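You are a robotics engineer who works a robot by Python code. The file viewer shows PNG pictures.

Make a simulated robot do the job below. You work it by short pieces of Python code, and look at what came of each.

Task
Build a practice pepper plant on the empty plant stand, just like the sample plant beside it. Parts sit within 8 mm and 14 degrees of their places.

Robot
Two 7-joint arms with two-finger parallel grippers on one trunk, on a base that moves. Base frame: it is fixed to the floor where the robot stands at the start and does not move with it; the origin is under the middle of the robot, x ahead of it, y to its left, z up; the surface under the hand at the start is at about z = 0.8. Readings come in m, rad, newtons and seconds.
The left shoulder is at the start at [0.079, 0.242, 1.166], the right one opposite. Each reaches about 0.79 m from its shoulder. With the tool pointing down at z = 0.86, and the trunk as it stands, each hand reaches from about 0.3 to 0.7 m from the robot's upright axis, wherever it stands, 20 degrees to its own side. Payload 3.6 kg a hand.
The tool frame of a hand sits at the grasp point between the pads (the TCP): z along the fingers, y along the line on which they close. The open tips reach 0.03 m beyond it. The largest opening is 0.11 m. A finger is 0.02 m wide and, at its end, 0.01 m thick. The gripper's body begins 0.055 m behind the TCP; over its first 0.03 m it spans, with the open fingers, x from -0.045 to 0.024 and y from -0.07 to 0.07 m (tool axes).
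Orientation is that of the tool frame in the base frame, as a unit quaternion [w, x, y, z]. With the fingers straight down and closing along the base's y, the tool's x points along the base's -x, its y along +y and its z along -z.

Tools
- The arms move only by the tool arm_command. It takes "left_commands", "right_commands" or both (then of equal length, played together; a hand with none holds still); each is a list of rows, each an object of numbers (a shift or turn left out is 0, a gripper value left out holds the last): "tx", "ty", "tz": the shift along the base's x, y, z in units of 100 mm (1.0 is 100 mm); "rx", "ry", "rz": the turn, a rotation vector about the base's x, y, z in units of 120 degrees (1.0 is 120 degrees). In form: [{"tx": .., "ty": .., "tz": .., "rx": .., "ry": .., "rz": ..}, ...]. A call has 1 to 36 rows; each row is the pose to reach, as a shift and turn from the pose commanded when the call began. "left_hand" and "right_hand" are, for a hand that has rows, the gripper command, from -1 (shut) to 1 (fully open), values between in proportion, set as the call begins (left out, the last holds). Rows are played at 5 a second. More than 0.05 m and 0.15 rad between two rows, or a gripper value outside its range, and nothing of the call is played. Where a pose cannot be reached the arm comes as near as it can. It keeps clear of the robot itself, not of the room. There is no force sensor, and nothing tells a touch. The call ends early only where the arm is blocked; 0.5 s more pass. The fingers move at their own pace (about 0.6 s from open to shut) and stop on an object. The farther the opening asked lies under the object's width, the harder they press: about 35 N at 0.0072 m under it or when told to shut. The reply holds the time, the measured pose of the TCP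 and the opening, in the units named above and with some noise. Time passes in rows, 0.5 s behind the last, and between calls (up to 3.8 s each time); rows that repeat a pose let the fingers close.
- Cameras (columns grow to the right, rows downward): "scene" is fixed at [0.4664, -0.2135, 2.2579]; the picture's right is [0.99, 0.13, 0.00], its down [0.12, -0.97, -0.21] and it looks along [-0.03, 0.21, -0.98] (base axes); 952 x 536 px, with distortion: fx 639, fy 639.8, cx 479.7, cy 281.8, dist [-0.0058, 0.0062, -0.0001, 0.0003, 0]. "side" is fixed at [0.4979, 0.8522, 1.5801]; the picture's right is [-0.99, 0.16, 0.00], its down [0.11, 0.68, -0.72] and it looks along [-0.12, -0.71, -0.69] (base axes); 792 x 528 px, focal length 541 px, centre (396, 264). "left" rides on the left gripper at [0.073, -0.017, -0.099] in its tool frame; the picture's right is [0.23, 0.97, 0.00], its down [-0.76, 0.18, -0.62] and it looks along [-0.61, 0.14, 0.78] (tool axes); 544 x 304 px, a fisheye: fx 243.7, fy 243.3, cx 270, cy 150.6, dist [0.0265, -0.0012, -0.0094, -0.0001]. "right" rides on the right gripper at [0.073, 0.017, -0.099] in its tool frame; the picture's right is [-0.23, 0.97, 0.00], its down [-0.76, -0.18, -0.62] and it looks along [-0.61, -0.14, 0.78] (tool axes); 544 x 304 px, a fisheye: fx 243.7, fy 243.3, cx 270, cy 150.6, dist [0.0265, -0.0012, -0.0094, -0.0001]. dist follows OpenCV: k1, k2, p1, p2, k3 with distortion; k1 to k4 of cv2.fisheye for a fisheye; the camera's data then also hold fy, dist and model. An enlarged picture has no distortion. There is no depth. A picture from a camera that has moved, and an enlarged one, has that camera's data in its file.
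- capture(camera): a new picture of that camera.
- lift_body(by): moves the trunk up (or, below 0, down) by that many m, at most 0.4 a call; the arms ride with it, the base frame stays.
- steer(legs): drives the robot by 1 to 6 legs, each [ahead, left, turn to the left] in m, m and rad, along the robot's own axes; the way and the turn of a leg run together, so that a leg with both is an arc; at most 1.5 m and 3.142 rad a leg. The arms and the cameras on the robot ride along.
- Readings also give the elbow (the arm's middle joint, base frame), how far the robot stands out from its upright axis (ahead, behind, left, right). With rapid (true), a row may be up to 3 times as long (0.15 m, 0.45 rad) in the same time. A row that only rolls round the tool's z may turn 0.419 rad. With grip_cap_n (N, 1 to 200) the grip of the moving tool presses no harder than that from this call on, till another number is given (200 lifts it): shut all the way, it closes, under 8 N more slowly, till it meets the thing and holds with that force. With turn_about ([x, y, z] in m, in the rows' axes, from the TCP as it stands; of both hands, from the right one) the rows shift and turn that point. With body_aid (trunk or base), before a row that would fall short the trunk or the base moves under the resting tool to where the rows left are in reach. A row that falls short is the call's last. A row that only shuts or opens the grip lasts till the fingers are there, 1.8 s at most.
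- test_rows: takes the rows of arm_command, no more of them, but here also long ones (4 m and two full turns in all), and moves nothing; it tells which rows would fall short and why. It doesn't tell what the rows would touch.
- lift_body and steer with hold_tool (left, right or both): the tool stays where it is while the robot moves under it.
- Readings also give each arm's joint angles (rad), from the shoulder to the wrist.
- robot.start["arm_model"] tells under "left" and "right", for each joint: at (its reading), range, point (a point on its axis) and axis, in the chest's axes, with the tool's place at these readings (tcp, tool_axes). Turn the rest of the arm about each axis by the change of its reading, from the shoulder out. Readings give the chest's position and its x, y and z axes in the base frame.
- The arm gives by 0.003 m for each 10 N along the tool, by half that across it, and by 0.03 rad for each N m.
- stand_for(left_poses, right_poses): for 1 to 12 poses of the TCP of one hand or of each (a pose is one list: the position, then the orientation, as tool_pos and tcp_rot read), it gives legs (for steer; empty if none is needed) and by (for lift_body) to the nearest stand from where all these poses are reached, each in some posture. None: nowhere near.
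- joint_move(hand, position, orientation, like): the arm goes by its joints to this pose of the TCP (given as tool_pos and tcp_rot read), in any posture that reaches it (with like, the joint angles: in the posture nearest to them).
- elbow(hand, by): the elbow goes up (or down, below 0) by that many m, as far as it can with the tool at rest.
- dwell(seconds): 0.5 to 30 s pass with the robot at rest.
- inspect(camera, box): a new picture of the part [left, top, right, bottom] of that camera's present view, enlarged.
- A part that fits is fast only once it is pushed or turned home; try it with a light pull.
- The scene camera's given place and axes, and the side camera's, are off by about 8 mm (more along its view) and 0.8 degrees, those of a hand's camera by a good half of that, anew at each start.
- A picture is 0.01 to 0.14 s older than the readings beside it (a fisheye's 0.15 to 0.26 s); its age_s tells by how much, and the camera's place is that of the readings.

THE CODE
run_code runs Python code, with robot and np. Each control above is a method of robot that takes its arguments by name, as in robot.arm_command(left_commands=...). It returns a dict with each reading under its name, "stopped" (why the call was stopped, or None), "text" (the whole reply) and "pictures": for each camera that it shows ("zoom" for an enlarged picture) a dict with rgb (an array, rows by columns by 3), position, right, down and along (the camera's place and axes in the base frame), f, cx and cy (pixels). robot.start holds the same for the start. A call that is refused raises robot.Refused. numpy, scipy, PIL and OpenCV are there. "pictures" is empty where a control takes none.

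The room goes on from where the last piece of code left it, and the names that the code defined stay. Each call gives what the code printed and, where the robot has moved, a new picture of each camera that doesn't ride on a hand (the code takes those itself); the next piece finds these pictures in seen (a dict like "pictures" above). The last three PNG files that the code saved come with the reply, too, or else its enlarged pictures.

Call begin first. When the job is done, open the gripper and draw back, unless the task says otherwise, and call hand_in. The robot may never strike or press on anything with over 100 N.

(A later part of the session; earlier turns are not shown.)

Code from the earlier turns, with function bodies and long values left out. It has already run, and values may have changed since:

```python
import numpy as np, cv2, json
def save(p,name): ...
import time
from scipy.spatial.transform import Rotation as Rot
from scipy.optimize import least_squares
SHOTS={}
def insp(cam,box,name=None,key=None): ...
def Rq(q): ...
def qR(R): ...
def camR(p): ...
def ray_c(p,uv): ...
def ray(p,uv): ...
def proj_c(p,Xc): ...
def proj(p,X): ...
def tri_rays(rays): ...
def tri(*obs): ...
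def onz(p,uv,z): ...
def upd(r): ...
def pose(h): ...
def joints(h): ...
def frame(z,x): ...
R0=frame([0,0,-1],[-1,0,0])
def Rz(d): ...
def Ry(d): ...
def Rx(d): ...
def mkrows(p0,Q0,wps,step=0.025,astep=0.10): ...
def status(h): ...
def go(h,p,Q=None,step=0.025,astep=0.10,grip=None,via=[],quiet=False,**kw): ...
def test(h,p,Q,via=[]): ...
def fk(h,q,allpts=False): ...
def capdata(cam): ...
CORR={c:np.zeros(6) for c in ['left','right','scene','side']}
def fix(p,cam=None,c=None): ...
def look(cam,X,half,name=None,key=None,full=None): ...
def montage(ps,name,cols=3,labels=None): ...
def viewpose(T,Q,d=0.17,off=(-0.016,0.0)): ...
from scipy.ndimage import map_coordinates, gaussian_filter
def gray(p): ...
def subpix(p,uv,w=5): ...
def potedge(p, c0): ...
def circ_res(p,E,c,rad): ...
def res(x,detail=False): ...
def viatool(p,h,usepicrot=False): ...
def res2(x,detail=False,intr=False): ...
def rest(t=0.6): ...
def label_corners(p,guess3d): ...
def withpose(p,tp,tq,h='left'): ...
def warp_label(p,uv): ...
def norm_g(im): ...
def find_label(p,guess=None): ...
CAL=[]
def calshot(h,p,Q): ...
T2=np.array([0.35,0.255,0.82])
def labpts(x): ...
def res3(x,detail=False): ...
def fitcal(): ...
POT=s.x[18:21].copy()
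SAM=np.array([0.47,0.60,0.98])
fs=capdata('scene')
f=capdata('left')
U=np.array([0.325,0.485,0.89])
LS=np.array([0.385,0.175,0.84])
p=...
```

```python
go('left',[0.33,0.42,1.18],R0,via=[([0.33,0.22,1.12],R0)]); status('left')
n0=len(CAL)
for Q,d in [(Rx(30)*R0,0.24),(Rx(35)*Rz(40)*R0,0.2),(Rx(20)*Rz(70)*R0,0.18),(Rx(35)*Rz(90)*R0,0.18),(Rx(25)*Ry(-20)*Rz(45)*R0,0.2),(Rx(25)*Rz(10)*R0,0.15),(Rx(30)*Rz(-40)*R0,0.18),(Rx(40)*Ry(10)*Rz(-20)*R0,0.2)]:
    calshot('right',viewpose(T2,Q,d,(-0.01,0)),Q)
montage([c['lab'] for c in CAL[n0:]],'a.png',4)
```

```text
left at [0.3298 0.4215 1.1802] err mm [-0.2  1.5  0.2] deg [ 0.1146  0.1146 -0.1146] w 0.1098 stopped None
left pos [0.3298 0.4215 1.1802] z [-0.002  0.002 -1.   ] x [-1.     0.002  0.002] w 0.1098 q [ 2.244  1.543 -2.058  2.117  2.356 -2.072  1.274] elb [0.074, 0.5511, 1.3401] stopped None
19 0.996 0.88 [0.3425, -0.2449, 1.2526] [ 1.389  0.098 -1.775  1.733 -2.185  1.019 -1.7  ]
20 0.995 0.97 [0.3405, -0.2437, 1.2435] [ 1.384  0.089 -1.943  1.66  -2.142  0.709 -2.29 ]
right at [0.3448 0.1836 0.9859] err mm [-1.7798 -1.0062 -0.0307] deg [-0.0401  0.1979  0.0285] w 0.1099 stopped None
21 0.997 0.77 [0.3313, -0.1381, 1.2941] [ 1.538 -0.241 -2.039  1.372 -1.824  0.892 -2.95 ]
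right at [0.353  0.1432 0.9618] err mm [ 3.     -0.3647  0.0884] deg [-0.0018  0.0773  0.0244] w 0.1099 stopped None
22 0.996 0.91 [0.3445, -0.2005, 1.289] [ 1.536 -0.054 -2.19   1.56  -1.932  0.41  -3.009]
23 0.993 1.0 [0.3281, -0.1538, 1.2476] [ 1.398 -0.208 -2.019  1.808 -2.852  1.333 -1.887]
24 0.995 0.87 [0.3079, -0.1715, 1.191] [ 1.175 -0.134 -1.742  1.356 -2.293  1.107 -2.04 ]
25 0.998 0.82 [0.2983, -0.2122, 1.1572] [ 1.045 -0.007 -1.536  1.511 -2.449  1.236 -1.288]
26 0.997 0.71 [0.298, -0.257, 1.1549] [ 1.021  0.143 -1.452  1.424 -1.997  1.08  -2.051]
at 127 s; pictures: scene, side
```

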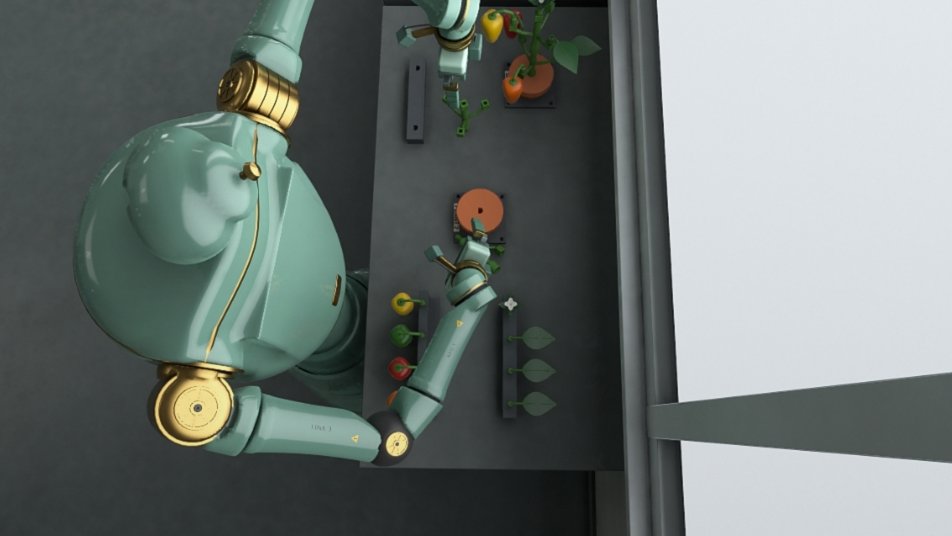

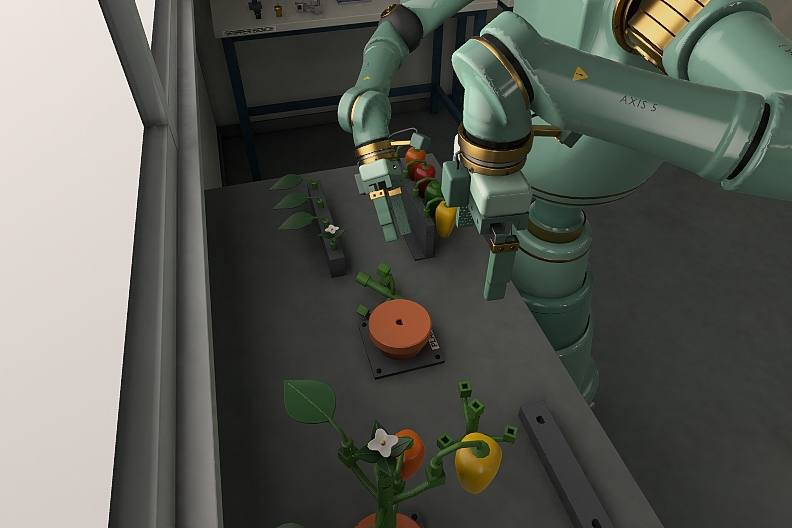

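```python
p,Q=pose('right'); go('right',[0.36,0.03,1.10],R0,via=[(p+[0,0,0.06],Q)]); status('right')
for c in CAL[n0:]:
    uv=proj(c['pot'],POT)[0]; c['E']=potedge(c['pot'],(*uv,60))
s=fitcal()
```

```text
right at [0.3594 0.0293 1.101 ] err mm [-0.6 -0.7  1. ] deg [0.     0.1146 0.    ] w 0.1099 stopped None
right pos [0.3594 0.0293 1.101 ] z [-0.002  0.    -1.   ] x [-1.     0.     0.002] w 0.1099 q [ 1.656  0.145 -1.723  1.789 -2.087  1.703 -2.019] elb [0.3514, -0.2585, 1.3363] stopped None
0 left [-0.93 -0.32 -0.73] [-0.2 -0.4  0.2  0.3  0.1 -0.5  0.1  0.4] 0.16
1 left [ 0.03 -0.18 -0.4 ] [-0.2 -0.4  0.2  0.3 -0.3 -0.3  0.4  0.1] 0.11
2 left [0.76 0.36 0.07] [-0.3 -0.   0.8  0.2 -0.2  0.3  0.3 -0.1] 0.09
3 left [ 0.02  0.65 -0.23] [-0.2  0.3  0.1 -0.2 -0.6 -0.3  0.5  0.2] 0.15
4 left [ 1.02 -0.12  0.79] [-0.5  0.   0.5  0.2 -0.1 -0.3  0.1  0.4] 0.09
5 left [ 0.02 -0.28  0.38] [-0.   0.4  0.1 -0.3 -0.6 -0.1  0.5  0.3] 0.07
6 left [-0.4  -0.29 -0.  ] [-0.3  0.8  0.1 -0.4 -0.3  0.2  0.3  0.3] 0.12
7 left [-0.23  0.44  0.35] [-0.1  0.5  0.  -0.3 -0.3  0.3  0.2 -0.4] 0.08
8 left [-0.08  1.18  0.37] [-0.2  0.   0.7  0.  -0.1  0.1  0.3 -0.2] 0.05
9 left [ 0.73 -0.87 -0.85] [-0.1 -0.1  0.   0.4 -0.6 -0.1  0.5 -0.1] 0.11
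10 left [ 0.05  0.08 -0.2 ] [-0.2 -0.4  0.2  0.5 -0.6 -0.   0.6 -0.1] 0.0
11 left [ 0.49 -0.32  0.6 ] [-0.8 -0.2  0.7  0.1 -0.1 -0.1  0.   0.4] 0.0
12 left [-0.05  0.01  0.06] [-0.5 -0.1  0.4  0.1 -0.3 -0.3  0.4  0.3] 0.0
13 left [-0.71  0.   -0.29] [-0.2 -0.2  0.2  0.1 -0.5 -0.4  0.6  0.2] 0.0
14 left [ 0.4  -0.32  0.16] [-0.4 -0.4  0.4  0.5 -0.4  0.1  0.3 -0. ] 0.0
15 left [ 0.53  0.42 -0.15] [-0.1 -0.3  0.2  0.3 -0.6 -0.1  0.7  0.2] 0.0
16 left [-0.94  0.15 -0.29] [-0.2 -0.2  0.3  0.2 -0.4 -0.3  0.5  0.1] 0.0
17 left [ 0.12 -0.1   0.22] [-0.5 -0.1  0.5  0.2 -0.2 -0.2  0.2  0.2] 0.0
18 left [-0.14  0.25  0.51] [-0.7 -0.5  0.8  0.4 -0.   0.1  0.   0. ] 0.0
19 right [-0.87  0.32 -0.52] [ 0.3 -0.3  0.3  0.2  0.1  0.2  0.1 -0.3] 0.11
20 right [-0.42 -0.53 -0.06] [ 0.   0.   0.  -0.  -0.  -0.2 -0.1 -0. ] 0.1
21 right [-0.14 -0.4  -0.65] [ 0.3  0.  -0.3  0.1 -0.3 -0.1  0.2 -0.1] 0.07
22 right [-0.28  0.62  0.18] [-0.1  0.3 -0.  -0.2  0.1 -0.2 -0.1  0.2] 0.1
23 right [-0.2  -0.37  0.91] [-0.2 -0.1 -0.2 -0.4 -0.2 -0.4 -0.2 -0.1] 0.13
24 right [ 0.44  0.03 -0.3 ] [ 0.3 -0.  -0.3  0.1 -0.5 -0.1  0.2 -0.2] 0.1
25 right [-0.09 -0.29 -0.29] [ 0.2 -0.1  0.1 -0.3  0.1 -0.1  0.1  0. ] 0.14
26 right [ 0.9  -0.11  0.36] [ 0.1  0.  -0.3  0.  -0.3  0.1  0.   0.1] 0.12
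left [ 1.3763 -1.1747 -1.9835] [-0.1271 -0.2521 -0.1635] +- [0.4213 0.5739 1.0698] [0.0619 0.0802 0.0854]
right [-2.6577  1.478  -4.6203] [-0.395   0.0173  0.3001] +- [0.4251 0.6033 1.1483] [0.0518 0.0822 0.0816]
label [0.3343 0.2535 0.8093 0.1144 0.0697 0.0131] 6.557097238594921 pot [0.3893 0.2598 0.8609 0.0518] [0.2258 0.2222 0.4165]
at 129 s; pictures: scene, side
```

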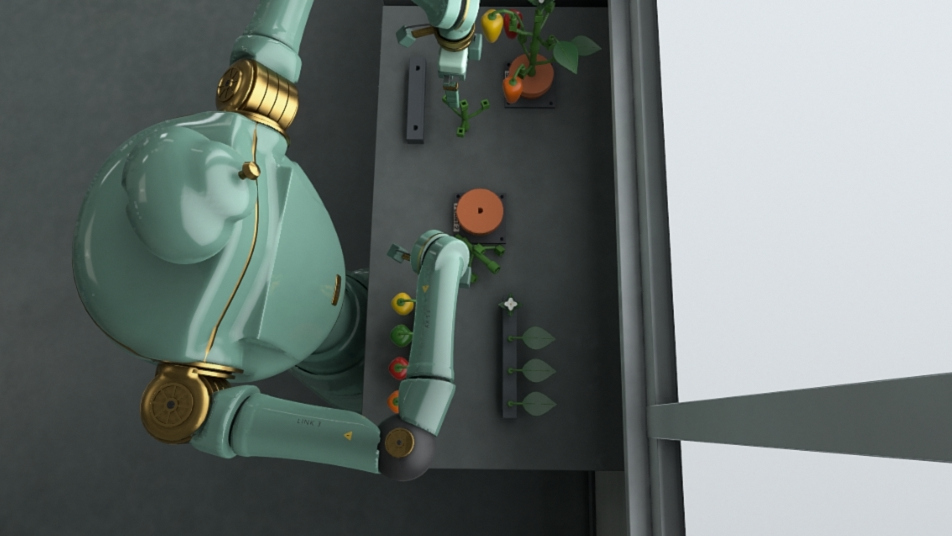

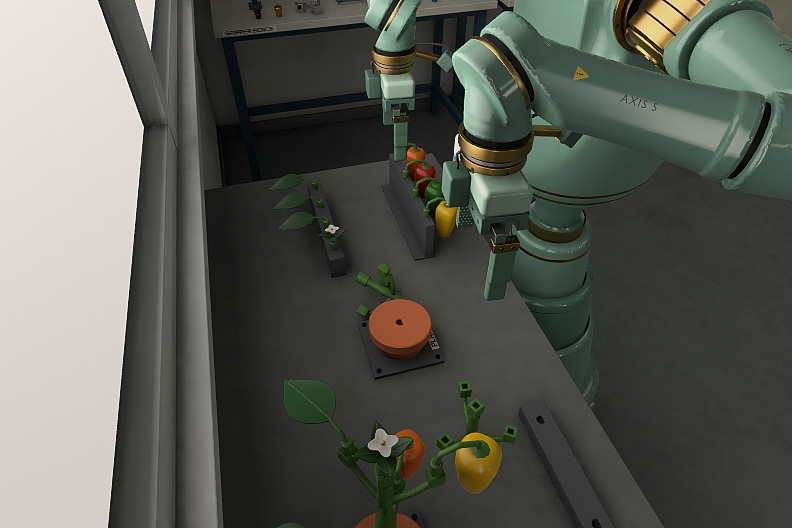

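```python
CORR['left']=s.x[:6].copy(); CORR['right']=s.x[6:12].copy(); POT=s.x[18:21].copy(); LC=labpts(s.x[12:18]); TYAW=np.degrees(s.x[15])
PR=np.array([0.30,-0.09,0.91]); LR=np.array([0.51,-0.06,0.86])
for k,X,Q,d in [('P0',PR,Rz(6.5)*R0,0.2),('P1',PR,Ry(35)*Rz(6.5)*R0,0.2),('Q0',LR,Ry(-25)*Rz(6.5)*R0,0.22),('Q1',LR,Ry(10)*Rz(6.5)*R0,0.2)]:
    p=viewpose(X,Q,d,(-0.02,0)); t=test('right',p,Q); print(p,t)
    if 'every' in t:
        go('right',p,Q); rest(0.8); status('right'); f=capdata('right')
        look('right',X+[-0.007,0.06,0],0.07,None,k+'a',f); look('right',X+[0.007,-0.06,0],0.07,None,k+'b',f)
montage([SHOTS[k+j] for k in ['P0','P1'] for j in 'ba' if k+j in SHOTS],'a.png',2)
montage([SHOTS[k+j] for k in ['Q0','Q1'] for j in 'ba' if k+j in SHOTS],'b.png',2)
```

```text
[ 0.2801 -0.0923  1.11  ] every row is in reach
right at [ 0.2815 -0.0927  1.1127] err mm [ 1.3714 -0.4359  2.7   ] deg [ 0.013  -0.2289 -0.1912] w 0.1099 stopped None
right pos [ 0.2813 -0.093   1.1128] z [ 0.004   0.0002 -1.    ] x [-0.9939 -0.1099 -0.004 ] w 0.1099 q [ 1.717  0.538 -1.752  2.356 -2.129  1.703 -1.957] elb [0.3205, -0.3757, 1.3472] stopped None
[ 0.3984 -0.0923  1.0852] every row is in reach
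right at [ 0.3983 -0.092   1.0832] err mm [-0.1376  0.2641 -2.0282] deg [ 0.0522  0.3519 -0.1367] w 0.1099 stopped None
right pos [ 0.3986 -0.0919  1.0833] z [-0.5784 -0.0023 -0.8158] x [-0.8104 -0.1125  0.5749] w 0.1099 q [ 1.628  0.33  -1.868  1.382 -1.635  1.977 -2.927] elb [0.3437, -0.3192, 1.3197] stopped None
[ 0.399  -0.0623  1.051 ] every row is in reach
right at [ 0.3976 -0.0617  1.0507] err mm [-1.4143  0.5641 -0.2897] deg [-0.203  -0.1047  0.0294] w 0.1099 stopped None
right pos [ 0.3975 -0.0617  1.0507] z [ 0.4225 -0.0031 -0.9064] x [-0.9005 -0.1152 -0.4194] w 0.1099 q [ 1.669  0.375 -1.977  2.114 -2.653  1.585 -1.834] elb [0.339, -0.3318, 1.3291] stopped None
[ 0.5252 -0.0623  1.0604] every row is in reach
right at [ 0.5267 -0.0636  1.0593] err mm [ 1.5399 -1.3359 -1.1122] deg [ 0.37   -0.1008  0.1398] w 0.1099 stopped None
right pos [ 0.5265 -0.0637  1.0593] z [-0.1719  0.0061 -0.9851] x [-0.9787 -0.1147  0.1701] w 0.1099 q [ 1.618  0.129 -1.873  0.993 -1.798  1.716 -2.965] elb [0.3493, -0.2546, 1.3141] stopped None
at 141 s; pictures: scene, side, a.png, b.png
```

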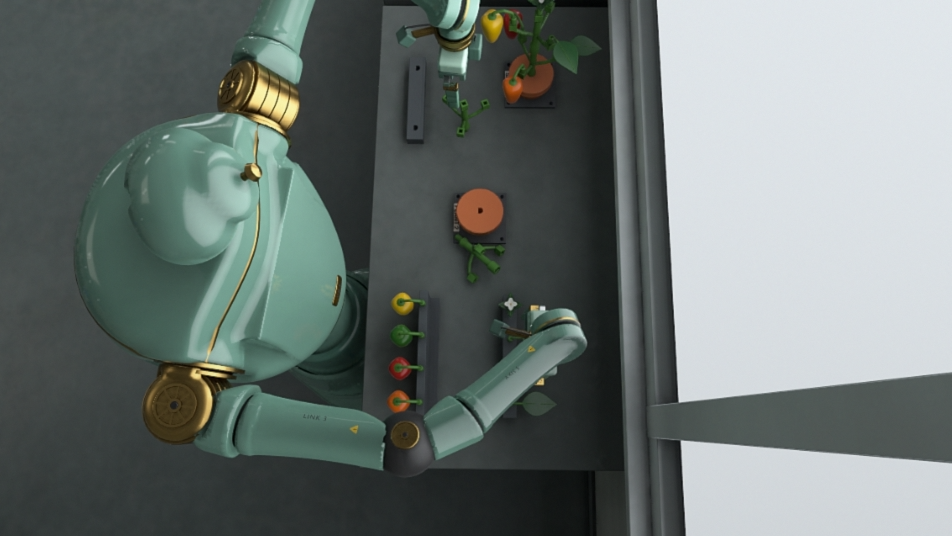

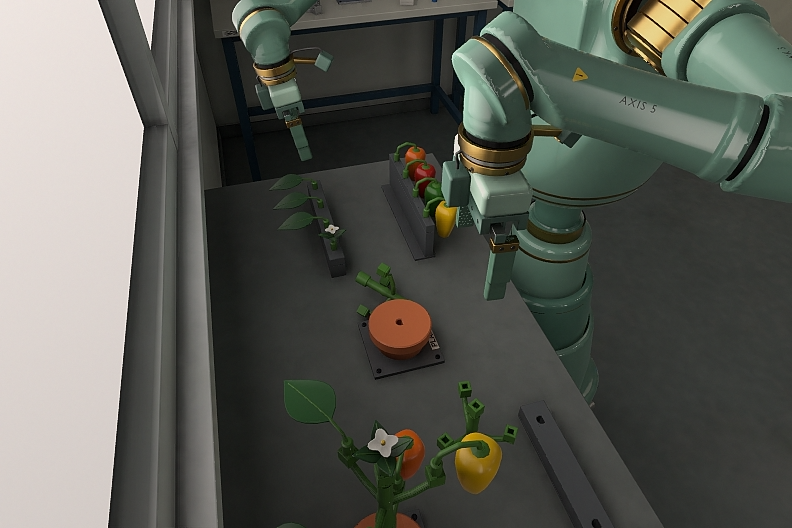

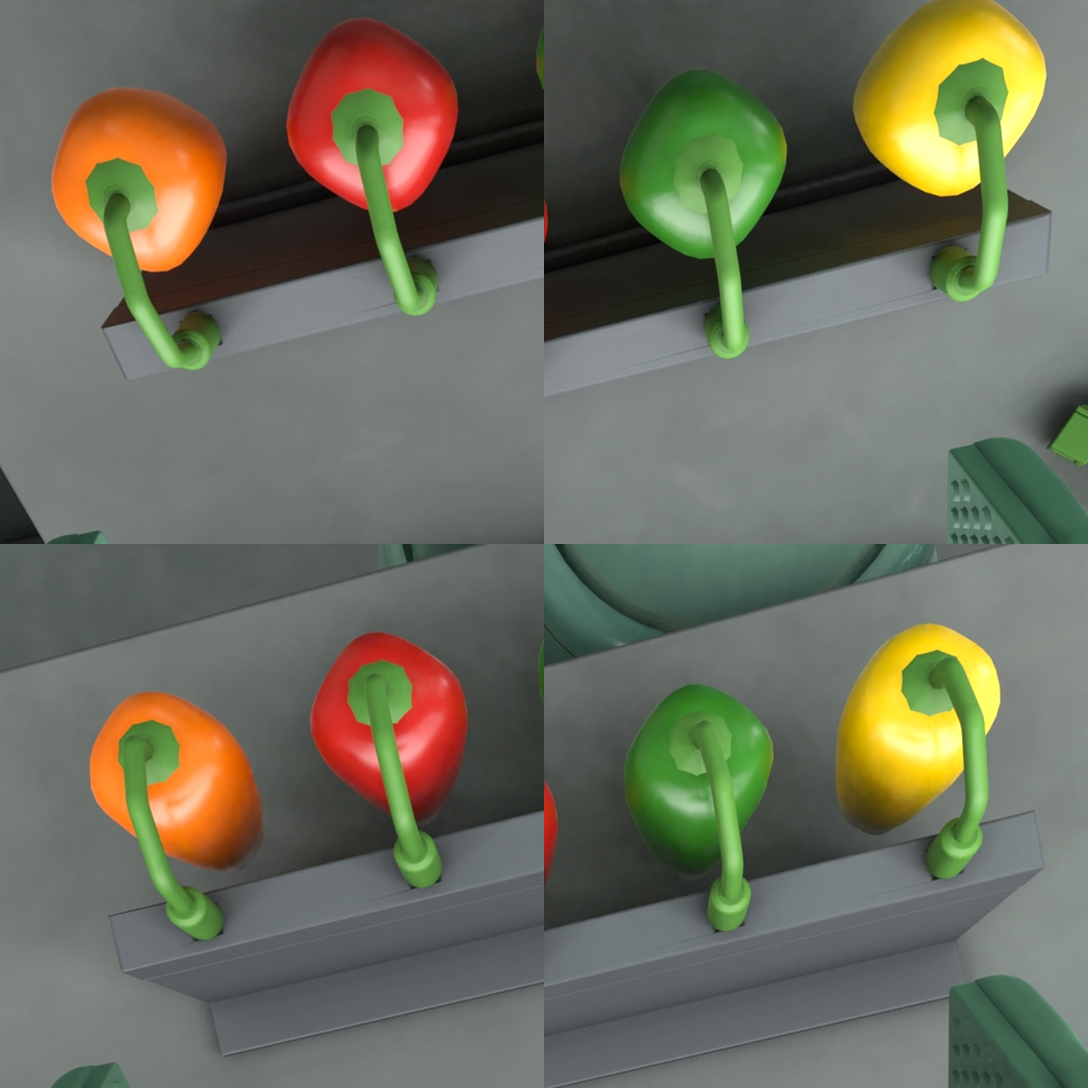

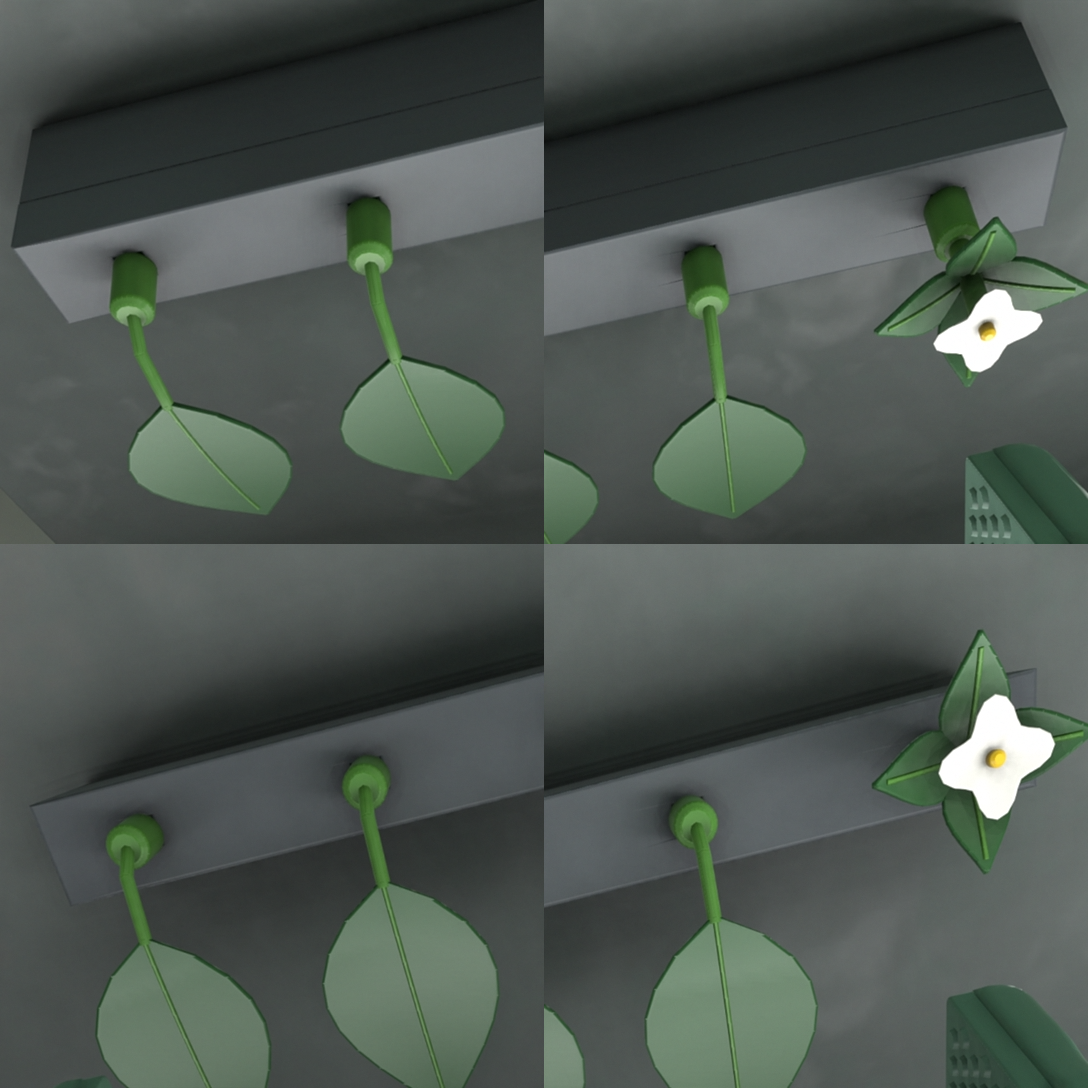

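```python
go('right',[0.42,-0.36,1.15],R0,via=[([0.5,-0.1,1.15],R0)]); rest(); status('right')
fs=capdata('scene'); fd=capdata('side')
look('scene',PR,0.14,None,'scP',fs); look('scene',LR,0.14,None,'scQ',fs); look('side',PR,0.13,None,'sdP',fd); look('side',LR,0.13,None,'sdQ',fd)
montage([SHOTS['scP'],SHOTS['scQ']],'a.png',1); montage([SHOTS['sdP'],SHOTS['sdQ']],'b.png',1)
```

```text
right at [ 0.4201 -0.3598  1.1507] err mm [0.1 0.2 0.7] deg [0. 0. 0.] w 0.1099 stopped None
right pos [ 0.42   -0.3598  1.1507] z [-0.002  0.    -1.   ] x [-1.     0.     0.002] w 0.1099 q [ 1.977  1.171 -1.972  1.892 -2.007  1.761 -3.   ] elb [0.1807, -0.5177, 1.3696] stopped None
at 146 s; pictures: scene, side, a.png, b.png
```

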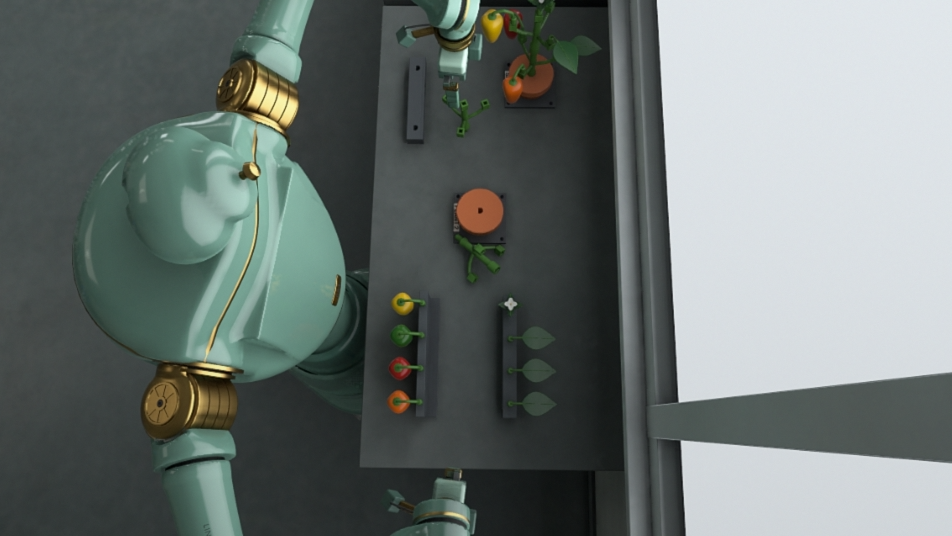

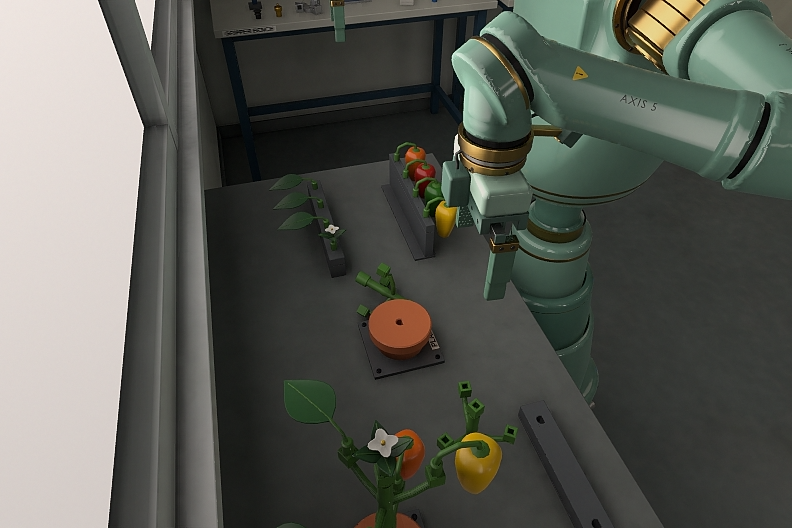

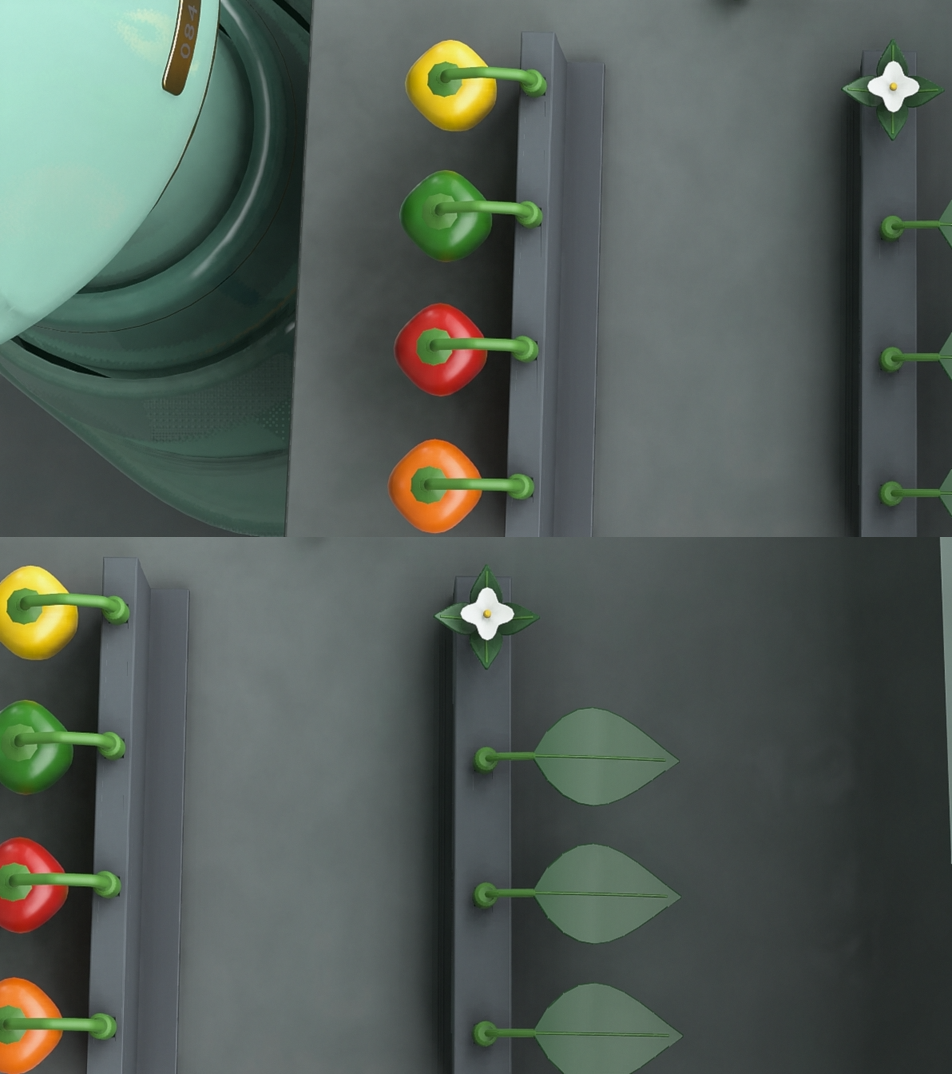

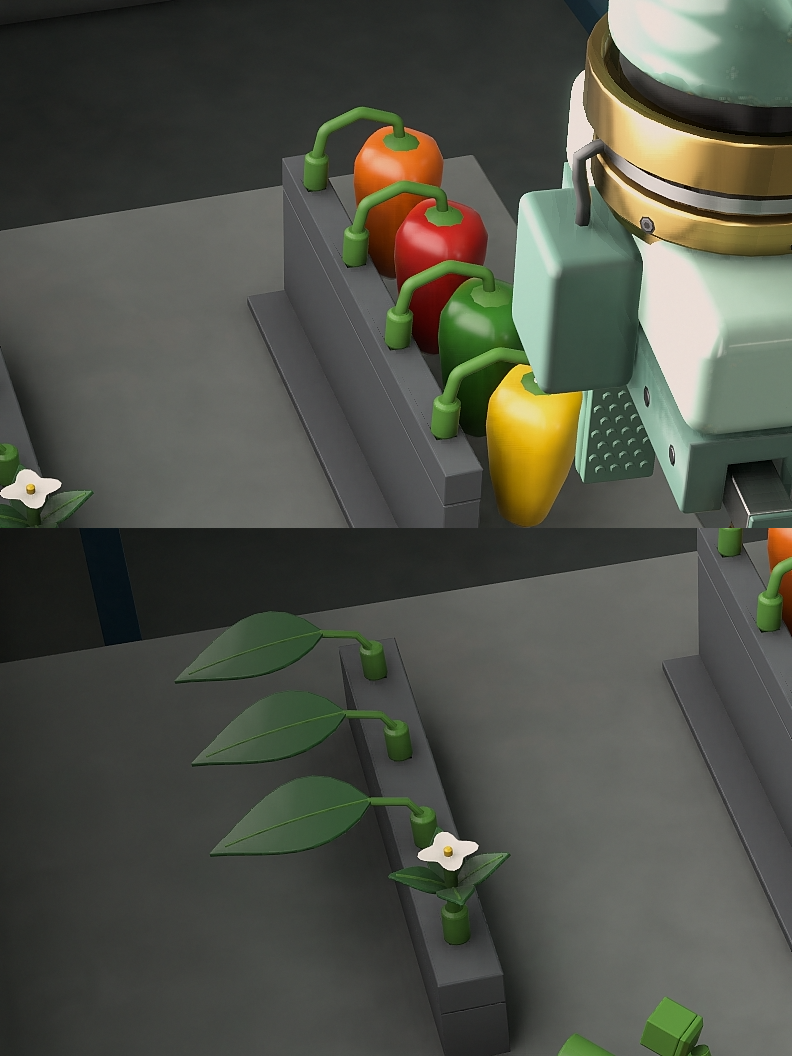

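```python
TR={
'pistil':dict(Q0a=(443,331),Q1a=(453,214),scQ=(487,77),sdQ=(448,321),scP=(893,87),sdP=(30,487)),
'lr1':dict(Q0a=(522,127),Q1a=(492,124),scQ=(455,40),sdQ=(502,446)),
'lr2':dict(Q0a=(501,224),scQ=(511,40),sdQ=(440,458)),
'lr3':dict(Q0b=(13,246),Q1b=(32,261),sdQ=(395,110)),
'lr4':dict(Q0b=(70,323),Q1b=(72,362),sdQ=(340,118)),
'pr1':dict(P0a=(508,211),P1a=(488,267),scP=(522,32),sdP=(481,470)),
'pr2':dict(P0a=(504,273),P1a=(500,323),scP=(555,33),sdP=(445,476)),
'pr3':dict(P0b=(102,327),P1b=(109,371)),
'pr4':dict(P0b=(126,380),P1b=(122,426),sdP=(283,158)),
'lt1':dict(Q0a=(190,519),scQ=(679,224),sdQ=(210,327)),
'lt2':dict(Q0b=(456,479),scQ=(681,360),sdQ=(191,237)),
'lt3':dict(Q0b=(268,514),scQ=(683,499),sdQ=(175,154)),
'sA':dict(S2l=(189,291),U3=(386,444)),'sB':dict(S2l=(386,316),U3=(525,442),scS=(373,296)),'sC':dict(S2l=(375,355),U3=(517,468)),'sD':dict(S2l=(184,331),U3=(381,473)),
'sbolt':dict(scS=(609,460),S1a=(332,431),S0a=(75,294)),
'b1':dict(scL=(643,296),sdL=(235,298),L6b=(86,304),W0=(336,440),W2=(458,405)),
'b2':dict(scL=(433,92),sdL=(589,453),L6b=(481,350),L0=(496,130)),
}
UC={'U3':dict(t=[(270,349),(325,329),(337,379),(286,400)],A=[(287,446),(332,429),(341,472),(297,488)],B=[(73,259),(131,265),(123,319),(68,312)],C=[(402,129),(439,171),(401,215),(363,175)]),
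'U4':dict(t=[(329,354),(379,328),(385,377),(340,403)],A=[(293,451),(329,431),(336,466),(301,486)],B=[(109,279),(166,283),(155,343),(101,339)],C=[(406,128),(429,168),(395,213),(372,177)]),
'scU':dict(t=[(478,190),(520,177),(536,212),(494,226)],A=[(616,189),(657,173),(675,208),(633,224)],B=[(464,358),(512,362),(508,401),(461,396)],C=[(396,137),(430,163),(402,190),(366,166)]),
'sdU':dict(t=[(407,112),(453,156),(406,194),(358,147)],A=[(238,301),(281,346),(232,389),(188,341)],B=[(308,22),(367,15),(381,65),(319,70)],C=[(576,257),(638,279),(622,334),(562,311)])}
def diagc(c):
    c=np.c_[np.array(c,float),np.ones(4)]; x=np.cross(np.cross(c[0],c[2]),np.cross(c[1],c[3])); return x[:2]/x[2]
for n in 'tABC': TR['u'+n]={k:diagc(UC[k][n]) for k in UC}
KNOWN={'scL':[(LC[0],(411,261)),(LC[3],(437,261)),(LC[1],(414,126))],'sdL':[(LC[1],(597,413)),(LC[2],(565,421))]}
RIM={'scL':potedge(SHOTS['scL'],(540,160,25)),'sdL':potedge(SHOTS['sdL'],(404,287,30))}
names=list(TR); X0=np.array([tri(*[(fix(SHOTS[k]),uv) for k,uv in TR[n].items()])[0] for n in names])
grp=lambda k: tuple(np.round(SHOTS[k]['position'],4))
groups=sorted({grp(k) for n in TR for k in TR[n] if SHOTS[k]['cam'] in('left','right')})
def res4(x,detail=False):
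    cs=dict(CORR); cs['scene']=x[:6]; cs['side']=x[6:12]; X=x[12:12+3*len(names)].reshape(-1,3); D=x[12+3*len(names):].reshape(-1,3); out=[]; cache={}
    def cam(k):
        if k not in cache:
            p=fix(SHOTS[k],None,cs[SHOTS[k]['cam']])
            if SHOTS[k]['cam'] in('left','right'): p['position']=p['position']+D[groups.index(grp(k))]
            cache[k]=p
        return cache[k]
    for n,P in zip(names,X):
        e={k:proj(cam(k),P)[0]-uv for k,uv in TR[n].items()}
        if detail: print(n,P,{k:np.round(v,1).tolist() for k,v in e.items()})
        for v in e.values(): out+=list(v/1.0)
    for k in KNOWN:
        for P,uv in KNOWN[k]:
            e=proj(cam(k),P)[0]-uv; out+=list(e)
            if detail: print(k,e)
        e=circ_res(cam(k),RIM[k],POT,0.0518)*1000; out+=list(np.tanh(e/0.5)*0.5/0.5)
        if detail: print(k,'rim',np.median(np.abs(e)))
    out+=list(D.ravel()/0.0005)+list(x[:3]/0.01)+list(x[3:6]/0.015)+list(x[6:9]/0.01)+list(x[9:12]/0.015)
    return np.array(out)
s4=least_squares(res4,np.r_[np.zeros(12),X0.ravel(),np.zeros(3*len(groups))],x_scale=0.001,loss='soft_l1',f_scale=1.5); res4(s4.x,True)
print(s4.x[:3]*1000,np.degrees(s4.x[3:6]),s4.x[6:9]*1000,np.degrees(s4.x[9:12])); print(s4.x[12+3*len(names):].reshape(-1,3)*1000)
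```

```text
pistil [0.4839 0.0441 0.9015] {'Q0a': [0.2, 1.0], 'Q1a': [-0.2, -0.0], 'scQ': [-0.5, 0.4], 'sdQ': [0.0, 0.8], 'scP': [-0.2, 0.2], 'sdP': [0.6, 0.4]}
lr1 [0.4657 0.072  0.8496] {'Q0a': [-0.3, 0.1], 'Q1a': [0.3, 0.5], 'scQ': [-0.2, -0.1], 'sdQ': [1.4, 0.1]}
lr2 [0.4947 0.0754 0.8499] {'Q0a': [0.1, 0.1], 'scQ': [-1.4, 0.1], 'sdQ': [-0.8, 0.2]}
lr3 [ 0.4965 -0.1955  0.8497] {'Q0b': [-0.2, 0.3], 'Q1b': [0.1, -0.3], 'sdQ': [-0.3, 0.4]}
lr4 [ 0.5259 -0.1921  0.8503] {'Q0b': [-0.8, 1.0], 'Q1b': [0.5, -1.4], 'sdQ': [-1.2, 0.8]}
pr1 [0.2839 0.0515 0.8895] {'P0a': [-0.4, 0.2], 'P1a': [0.5, 0.4], 'scP': [0.1, 0.3], 'sdP': [1.7, -0.1]}
pr2 [0.3014 0.0535 0.8899] {'P0a': [0.2, 0.5], 'P1a': [-0.5, -0.2], 'scP': [-0.1, -0.5], 'sdP': [0.3, 0.2]}
pr3 [ 0.3143 -0.2154  0.8904] {'P0b': [-0.4, 0.1], 'P1b': [0.4, -0.1]}
pr4 [ 0.3318 -0.2134  0.8908] {'P0b': [0.1, -0.1], 'P1b': [-0.1, -0.1], 'sdP': [-0.2, -0.0]}
lt1 [ 0.5923 -0.0137  0.8666] {'Q0a': [0.4, -1.2], 'scQ': [0.1, -0.0], 'sdQ': [-0.9, -1.2]}
lt2 [ 0.6004 -0.0833  0.866 ] {'Q0b': [0.3, -0.3], 'scQ': [0.2, 0.2], 'sdQ': [-0.1, -0.4]}
lt3 [ 0.6081 -0.1526  0.8664] {'Q0b': [-0.0, -0.4], 'scQ': [-0.1, -0.2], 'sdQ': [-0.5, -0.4]}
sA [0.412  0.5795 0.8056] {'S2l': [0.9, -0.3], 'U3': [-1.4, 0.6]}
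sB [0.4036 0.6501 0.806 ] {'S2l': [0.1, -0.2], 'U3': [0.0, 0.2], 'scS': [0.2, 0.2]}
sC [0.4166 0.6513 0.8071] {'S2l': [-0.6, 0.2], 'U3': [0.8, -0.4]}
sD [0.4245 0.5811 0.8087] {'S2l': [-0.7, 0.3], 'U3': [1.0, -0.5]}
sbolt [0.5272 0.5743 0.8099] {'scS': [0.1, 0.7], 'S1a': [0.3, -0.3], 'S0a': [0.4, 0.2]}
b1 [0.4473 0.2135 0.8113] {'scL': [-0.2, -0.1], 'sdL': [0.2, 0.4], 'L6b': [-0.6, 1.0], 'W0': [-1.3, -0.3], 'W2': [-0.1, -0.7]}
b2 [0.3313 0.3054 0.8106] {'scL': [0.1, 0.5], 'sdL': [-0.0, 0.0], 'L6b': [0.3, 0.2], 'L0': [0.0, 0.0]}
ut [0.3256 0.4818 0.9367] {'U3': [-0.9, -0.1], 'U4': [0.5, 0.1], 'scU': [-0.8, -0.5], 'sdU': [-0.5, 0.3]}
uA [0.3712 0.5061 0.9037] {'U3': [0.1, 1.2], 'U4': [-0.2, -1.7], 'scU': [-0.3, -0.3], 'sdU': [-0.3, -0.1]}
uB [0.3243 0.4295 0.9045] {'U3': [-0.7, -1.0], 'U4': [0.6, 0.9], 'scU': [0.4, 0.2], 'sdU': [0.3, 0.2]}
uC [0.2817 0.5086 0.9037] {'U3': [0.5, 1.1], 'U4': [-0.7, -0.5], 'scU': [-1.7, -0.3], 'sdU': [-0.4, -0.0]}
scL [-0.269  -0.6803]
scL [ 0.2655 -0.4611]
scL [-0.4982 -0.2418]
scL rim 0.3610383325456691
sdL [ 0.8013 -0.4549]
sdL [-1.2121 -0.3583]
sdL rim 0.1646688277752266
[-6.9778 -1.6675  2.671 ] [ 0.4833 -0.399   0.1379] [ 2.5138  3.9442 12.3652] [0.0636 0.0621 0.1825]
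[[ 0.8441 -0.642   0.143 ]
 [ 0.8869 -0.7844  0.2435]
 [-0.4043  0.2552 -0.1744]
 [ 0.121   0.1725  0.208 ]
 [ 0.8949 -0.6844  1.0972]
 [-0.0215 -0.9026 -0.1177]
 [ 0.0288  0.0162  0.0066]
 [ 0.043  -0.143  -0.0418]
 [ 0.6459  0.4863  0.445 ]
 [ 0.1556  0.2588 -0.1979]
 [-0.2338  0.1112 -0.0541]
 [-0.4739  0.1204 -0.0335]
 [-0.9269  0.9835 -0.4555]]
at 146 s; pictures: none, as the robot has not moved
```

```python
CORR['scene']=s4.x[:6].copy(); CORR['side']=s4.x[6:12].copy(); PT=dict(zip(names,s4.x[12:12+3*len(names)].reshape(-1,3)))
F=lambda k: fix(SHOTS[k]) if isinstance(k,str) else fix(k)
def T3(**o): return tri(*[(F(k),uv) for k,uv in o.items()])
print('tip',T3(W0=(395,174),W1=(305,110),W2=(303,143),W3=(330,139),W4=(349,113)))
print('shoulder',T3(W0=(350,215),W1=(293,178),W2=(293,203),W3=(305,196),W4=(318,179)))
print('top',T3(W0=(118,444),W1=(260,478),W2=(235,522),W3=(157,490),W4=(174,455)))
print('cube up',T3(W0=(216,407),W1=(215,443),W2=(216,376),W3=(292,417),W4=(238,448)))
print('cube -y',T3(W0=(106,258),W1=(193,331),W2=(163,400),W3=(72,311),W4=(101,289)))
print('cube +x',T3(W0=(272,428),W2=(384,436),W4=(308,375)))
def greenness(p):
    a=np.asarray(p['rgb'],float); a=np.stack([gaussian_filter(a[...,i],0.6) for i in range(3)],-1)
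    return np.minimum(a[...,1]-a[...,2]*1.0,(a[...,1]-a[...,0])*1.6)/(a[...,1]+15)
montage([np.repeat((np.clip(greenness(SHOTS[k]),0,0.6)*400).astype(np.uint8)[...,None],3,2) for k in ['W0','W1','S0b','U4']],'a.png',2)
```

```text
tip (array([0.3406, 0.2059, 0.8151]), array([0.0014, 0.0008, 0.0007, 0.0003, 0.0014]))
shoulder (array([0.3563, 0.1942, 0.8211]), array([0.0011, 0.0014, 0.001 , 0.0004, 0.0012]))
top (array([0.4469, 0.1276, 0.8499]), array([0.0005, 0.0008, 0.0009, 0.0011, 0.0005]))
cube up (array([0.4026, 0.1603, 0.8901]), array([0.001 , 0.0009, 0.0009, 0.0004, 0.0007]))
cube -y (array([0.3918, 0.1115, 0.8141]), array([0.0005, 0.001 , 0.0004, 0.001 , 0.0017]))
cube +x (array([0.4451, 0.1848, 0.8162]), array([0.0015, 0.0005, 0.0012]))
at 146 s; pictures: a.png
```

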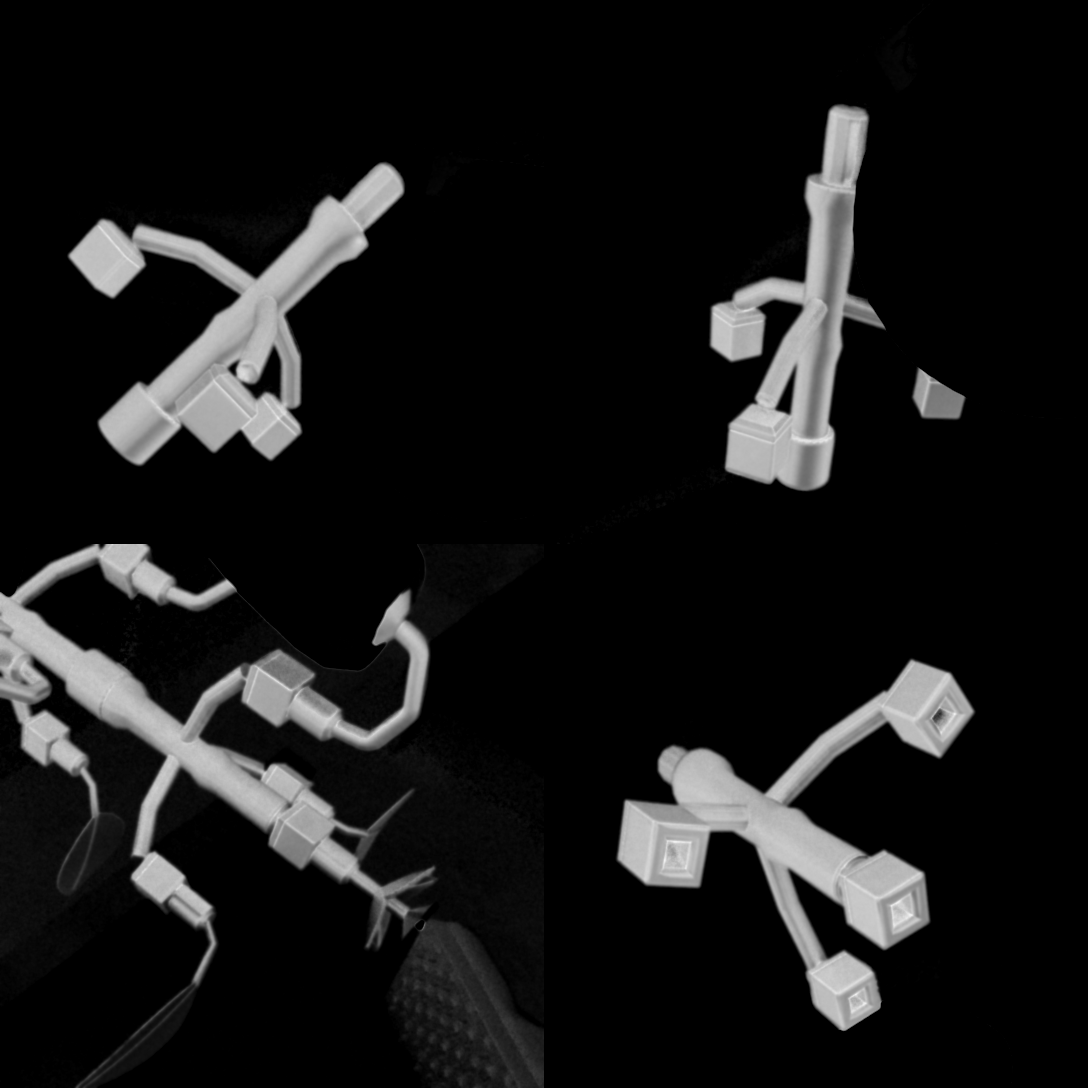

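```python
from scipy.spatial import ConvexHull
_a=np.arange(20)*2*np.pi/20; _c=np.c_[np.cos(_a),np.sin(_a)]
def frus(r0,z0,r1,z1): return np.r_[np.c_[_c*r0,np.full(20,z0)],np.c_[_c*r1,np.full(20,z1)]]
def boxp(x0,x1,y0,y1,z0,z1): return np.array([[x,y,z] for x in(x0,x1) for y in(y0,y1) for z in(z0,z1)],float)
def tube(a,b,r):
    a=np.array(a,float);b=np.array(b,float);d=b-a;L=np.linalg.norm(d); Q=frame(d,[0.013,1,0.007]); return Q.apply(frus(r,0,r,L))+a
def branches(S):
    out=[]
    for k in range(3):
        Q=Rz(120*k); w=S['w']
        out.append((Q.apply(boxp(S['R']-w,S['R']+w,-w,w,S['c0'],S['c1'])),1))
        out.append((Q.apply(tube([0,0,S['b0']],[S['bx'],0,S['b1']],S['br'])),0.5)); out.append((Q.apply(tube([S['bx'],0,S['b1']],[S['R']-0.001,0,S['b2']],S['br'])),0.5))
    return out
def dplug(S):
    v=frus(S['rp'],-S['Lp']+0.001,S['rp'],0); v=np.r_[v,frus(S['rp']-0.001,-S['Lp'],S['rp']-0.001,-S['Lp'])[:20]]; v[:,0]=np.maximum(v[:,0],S['flat']); v[:,0]=np.minimum(v[:,0],S.get('flat2',1)); return v
def lower_model(S):
    return [(dplug(S),1),(frus(S['rf'],0,S['rf'],0.004),1),(frus(S['rf'],0.004,S['r1'],0.014),0.3),(frus(S['r1'],0.014,S['r2'],S['t0']),1),(frus(S['rk'],S['zk']-0.002,S['rk'],S['zk']+0.002),0.3),(frus(S['rt'],S['t0'],S['rt'],S['t1']),1)]+branches(S)
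SL=dict(rp=0.0062,Lp=0.02,flat=-0.0036,rf=0.011,r1=0.008,r2=0.0075,t0=0.098,t1=0.116,rt=0.0115,rk=0.009,zk=0.06,R=0.052,w=0.0085,c0=0.068,c1=0.084,b0=0.04,bx=0.03,b1=0.052,b2=0.064,br=0.0033)
GC={}
def gmap(p):
    k=id(p['rgb'])
    if k not in GC: GC[k]=(p['rgb'],greenness(p))
    return GC[k][1]
def sil_samples(p,prims,search,spacing=5,excl=None):
    G=gmap(p);H,W=G.shape; P2=[proj(p,v) for v,_ in prims]; hulls=[ConvexHull(q,qhull_options='QJ') for q in P2]; out=[]
    for i,(q,hl) in enumerate(zip(P2,hulls)):
        if prims[i][1]==0: continue
        vs=hl.vertices
        for a,b in zip(vs,np.roll(vs,-1)):
            e=q[b]-q[a];L=np.linalg.norm(e)
            if L<0.7: continue
            n=np.array([e[1],-e[0]])/L; m=max(1,int(L/spacing)); 
            for t in (np.arange(m)+0.5)/m:
                x=q[a]+e*t
                if not(3<x[0]<W-4 and 3<x[1]<H-4): continue
                if any(j!=i and (h2.equations[:,:2]@x+h2.equations[:,2]).max()<2.0 for j,h2 in enumerate(hulls)): continue
                if excl is not None and excl[int(x[1]),int(x[0])]: continue
                s_=np.arange(-search,search+0.01,0.5); Pn=x+s_[:,None]*n; v=map_coordinates(G,[Pn[:,1],Pn[:,0]],order=1,mode='nearest')-GTH
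                idx=np.where((v[:-1]>0)&(v[1:]<=0))[0]
                if len(idx)==0: continue
                j=idx[np.argmin(np.abs(s_[idx]))]; d=s_[j]+0.5*v[j]/(v[j]-v[j+1])
                out.append((i,a,b,t,n[0],n[1],(x+d*n)@n,prims[i][1]*min(1,np.sqrt(L/m/spacing))))
    return np.array(out)
GTH=0.22
def fit_outline(views,model,x0,searches=(14,8,4,3),prior=None,excl=None,verbose=True,shift=0.0005):
    # model(x, view index) -> list of (world vertices, weight); each hand view may shift a little
    x=np.array(x0,float); nx=len(x); mov=[i for i,p in enumerate(views) if p['cam'] in('left','right') and shift>0]; x=np.r_[x,np.zeros(3*len(mov))]
    def vw(x,i):
        p=views[i]
        if i in mov: p=dict(p); j=nx+3*mov.index(i); p['position']=p['position']+x[j:j+3]
        return p
    for sr in searches:
        SM=[sil_samples(vw(x,i),model(x[:nx],i),sr,excl=None if excl is None else excl[i]) for i in range(len(views))]
        def rs(x,split=False):
            out=[]
            for i,sm in enumerate(SM):
                if len(sm)==0: out.append(np.zeros(0)); continue
                pr=model(x[:nx],i); off=np.cumsum([0]+[len(v) for v,_ in pr]); q=proj(vw(x,i),np.concatenate([v for v,_ in pr]))
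                o=off[sm[:,0].astype(int)]; A=q[o+sm[:,1].astype(int)];B=q[o+sm[:,2].astype(int)]; X=A+(B-A)*sm[:,3:4]
                out.append(((X*sm[:,4:6]).sum(1)-sm[:,6])*sm[:,7])
            if split: return out
            e=np.concatenate(out); c=max(0.7,sr/5); e=np.sign(e)*np.sqrt(2*c*c*np.log1p(0.5*(e/c)**2))
            return np.r_[e,x[nx:]/max(shift,1e-9)*2,prior(x[:nx]) if prior else []]
        s=least_squares(rs,x,x_scale=0.001,max_nfev=8,diff_step=None); x=s.x
    if verbose: print('fit:',[(len(e),round(float(np.median(np.abs(e))),2)) if len(e) else 0 for e in rs(x,True)],'shifts mm',np.round(x[nx:]*1000,1))
    return x[:nx],[vw(x,i) for i in range(len(views))]
def overlay(p,prims,col=(255,0,255),im=None):
    im=np.ascontiguousarray(p['rgb']).copy() if im is None else im
    for v,_ in prims:
        q=proj(p,v)
        if np.abs(q).max()>2e4: continue
        h=cv2.convexHull((q*16).astype(np.int32)); cv2.polylines(im,[h],True,col,1,cv2.LINE_AA,4)
    return im
def place(prims,p,Q): return [(Q.apply(v)+p,w) for v,w in prims]
sh=np.array([0.3563,0.1942,0.8211]); QL0=frame(np.array([0.4469,0.1276,0.8499])-np.array([0.3406,0.2059,0.8151]),[0,0,1])
keys=['rp','Lp','rf','r1','r2','t0','t1','rt','rk','zk','R','w','c0','c1','b0','bx','b1','b2','br']
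def mdl(x,i=0):
    S=dict(SL);S.update(zip(keys,x[6:])); return place(lower_model(S),x[:3],Rot.from_rotvec(x[3:6]*20)*QL0)
x0=np.r_[sh,0,0,0,[SL[k] for k in keys]]
V=[F(k) for k in ['W0','W1','W2','W3','W4','scL','sdL']]
t0=time.time(); x,V2=fit_outline(V,mdl,x0,prior=lambda x:(x[6:]-x0[6:])/0.003); print(time.time()-t0)
SL.update(zip(keys,x[6:])); LP,LQ=x[:3],Rot.from_rotvec(x[3:6]*20)*QL0; print({k:round(v*1000,2) for k,v in SL.items()}); print(LP,LQ.as_matrix())
montage([overlay(p,mdl(x)) for p in V2[:5]],'a.png',3)
```

```text
fit: [(317, 0.21), (247, 0.37), (272, 0.24), (323, 0.25), (325, 0.23), (214, 0.36), (179, 0.27)] shifts mm [-0.6 -1.  -0.4  0.2 -0.6  0.4 -0.6  0.7 -0.1 -0.1  0.5 -0.  -1.   0.2 -0.6]
23.320703268051147
{'rp': np.float64(6.36), 'Lp': np.float64(21.2), 'flat': -3.6, 'rf': np.float64(10.85), 'r1': np.float64(7.8), 'r2': np.float64(7.62), 't0': np.float64(93.15), 't1': np.float64(114.71), 'rt': np.float64(11.33), 'rk': np.float64(9.0), 'zk': np.float64(60.0), 'R': np.float64(51.93), 'w': np.float64(7.94), 'c0': np.float64(62.58), 'c1': np.float64(81.74), 'b0': np.float64(38.81), 'bx': np.float64(29.9), 'b1': np.float64(46.11), 'b2': np.float64(59.06), 'br': np.float64(3.83)}
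[0.3569 0.1937 0.8207] [[-0.2018 -0.5984  0.7754]
 [ 0.1556 -0.8012 -0.5778]
 [ 0.967   0.004   0.2548]]
at 146 s; pictures: a.png
```

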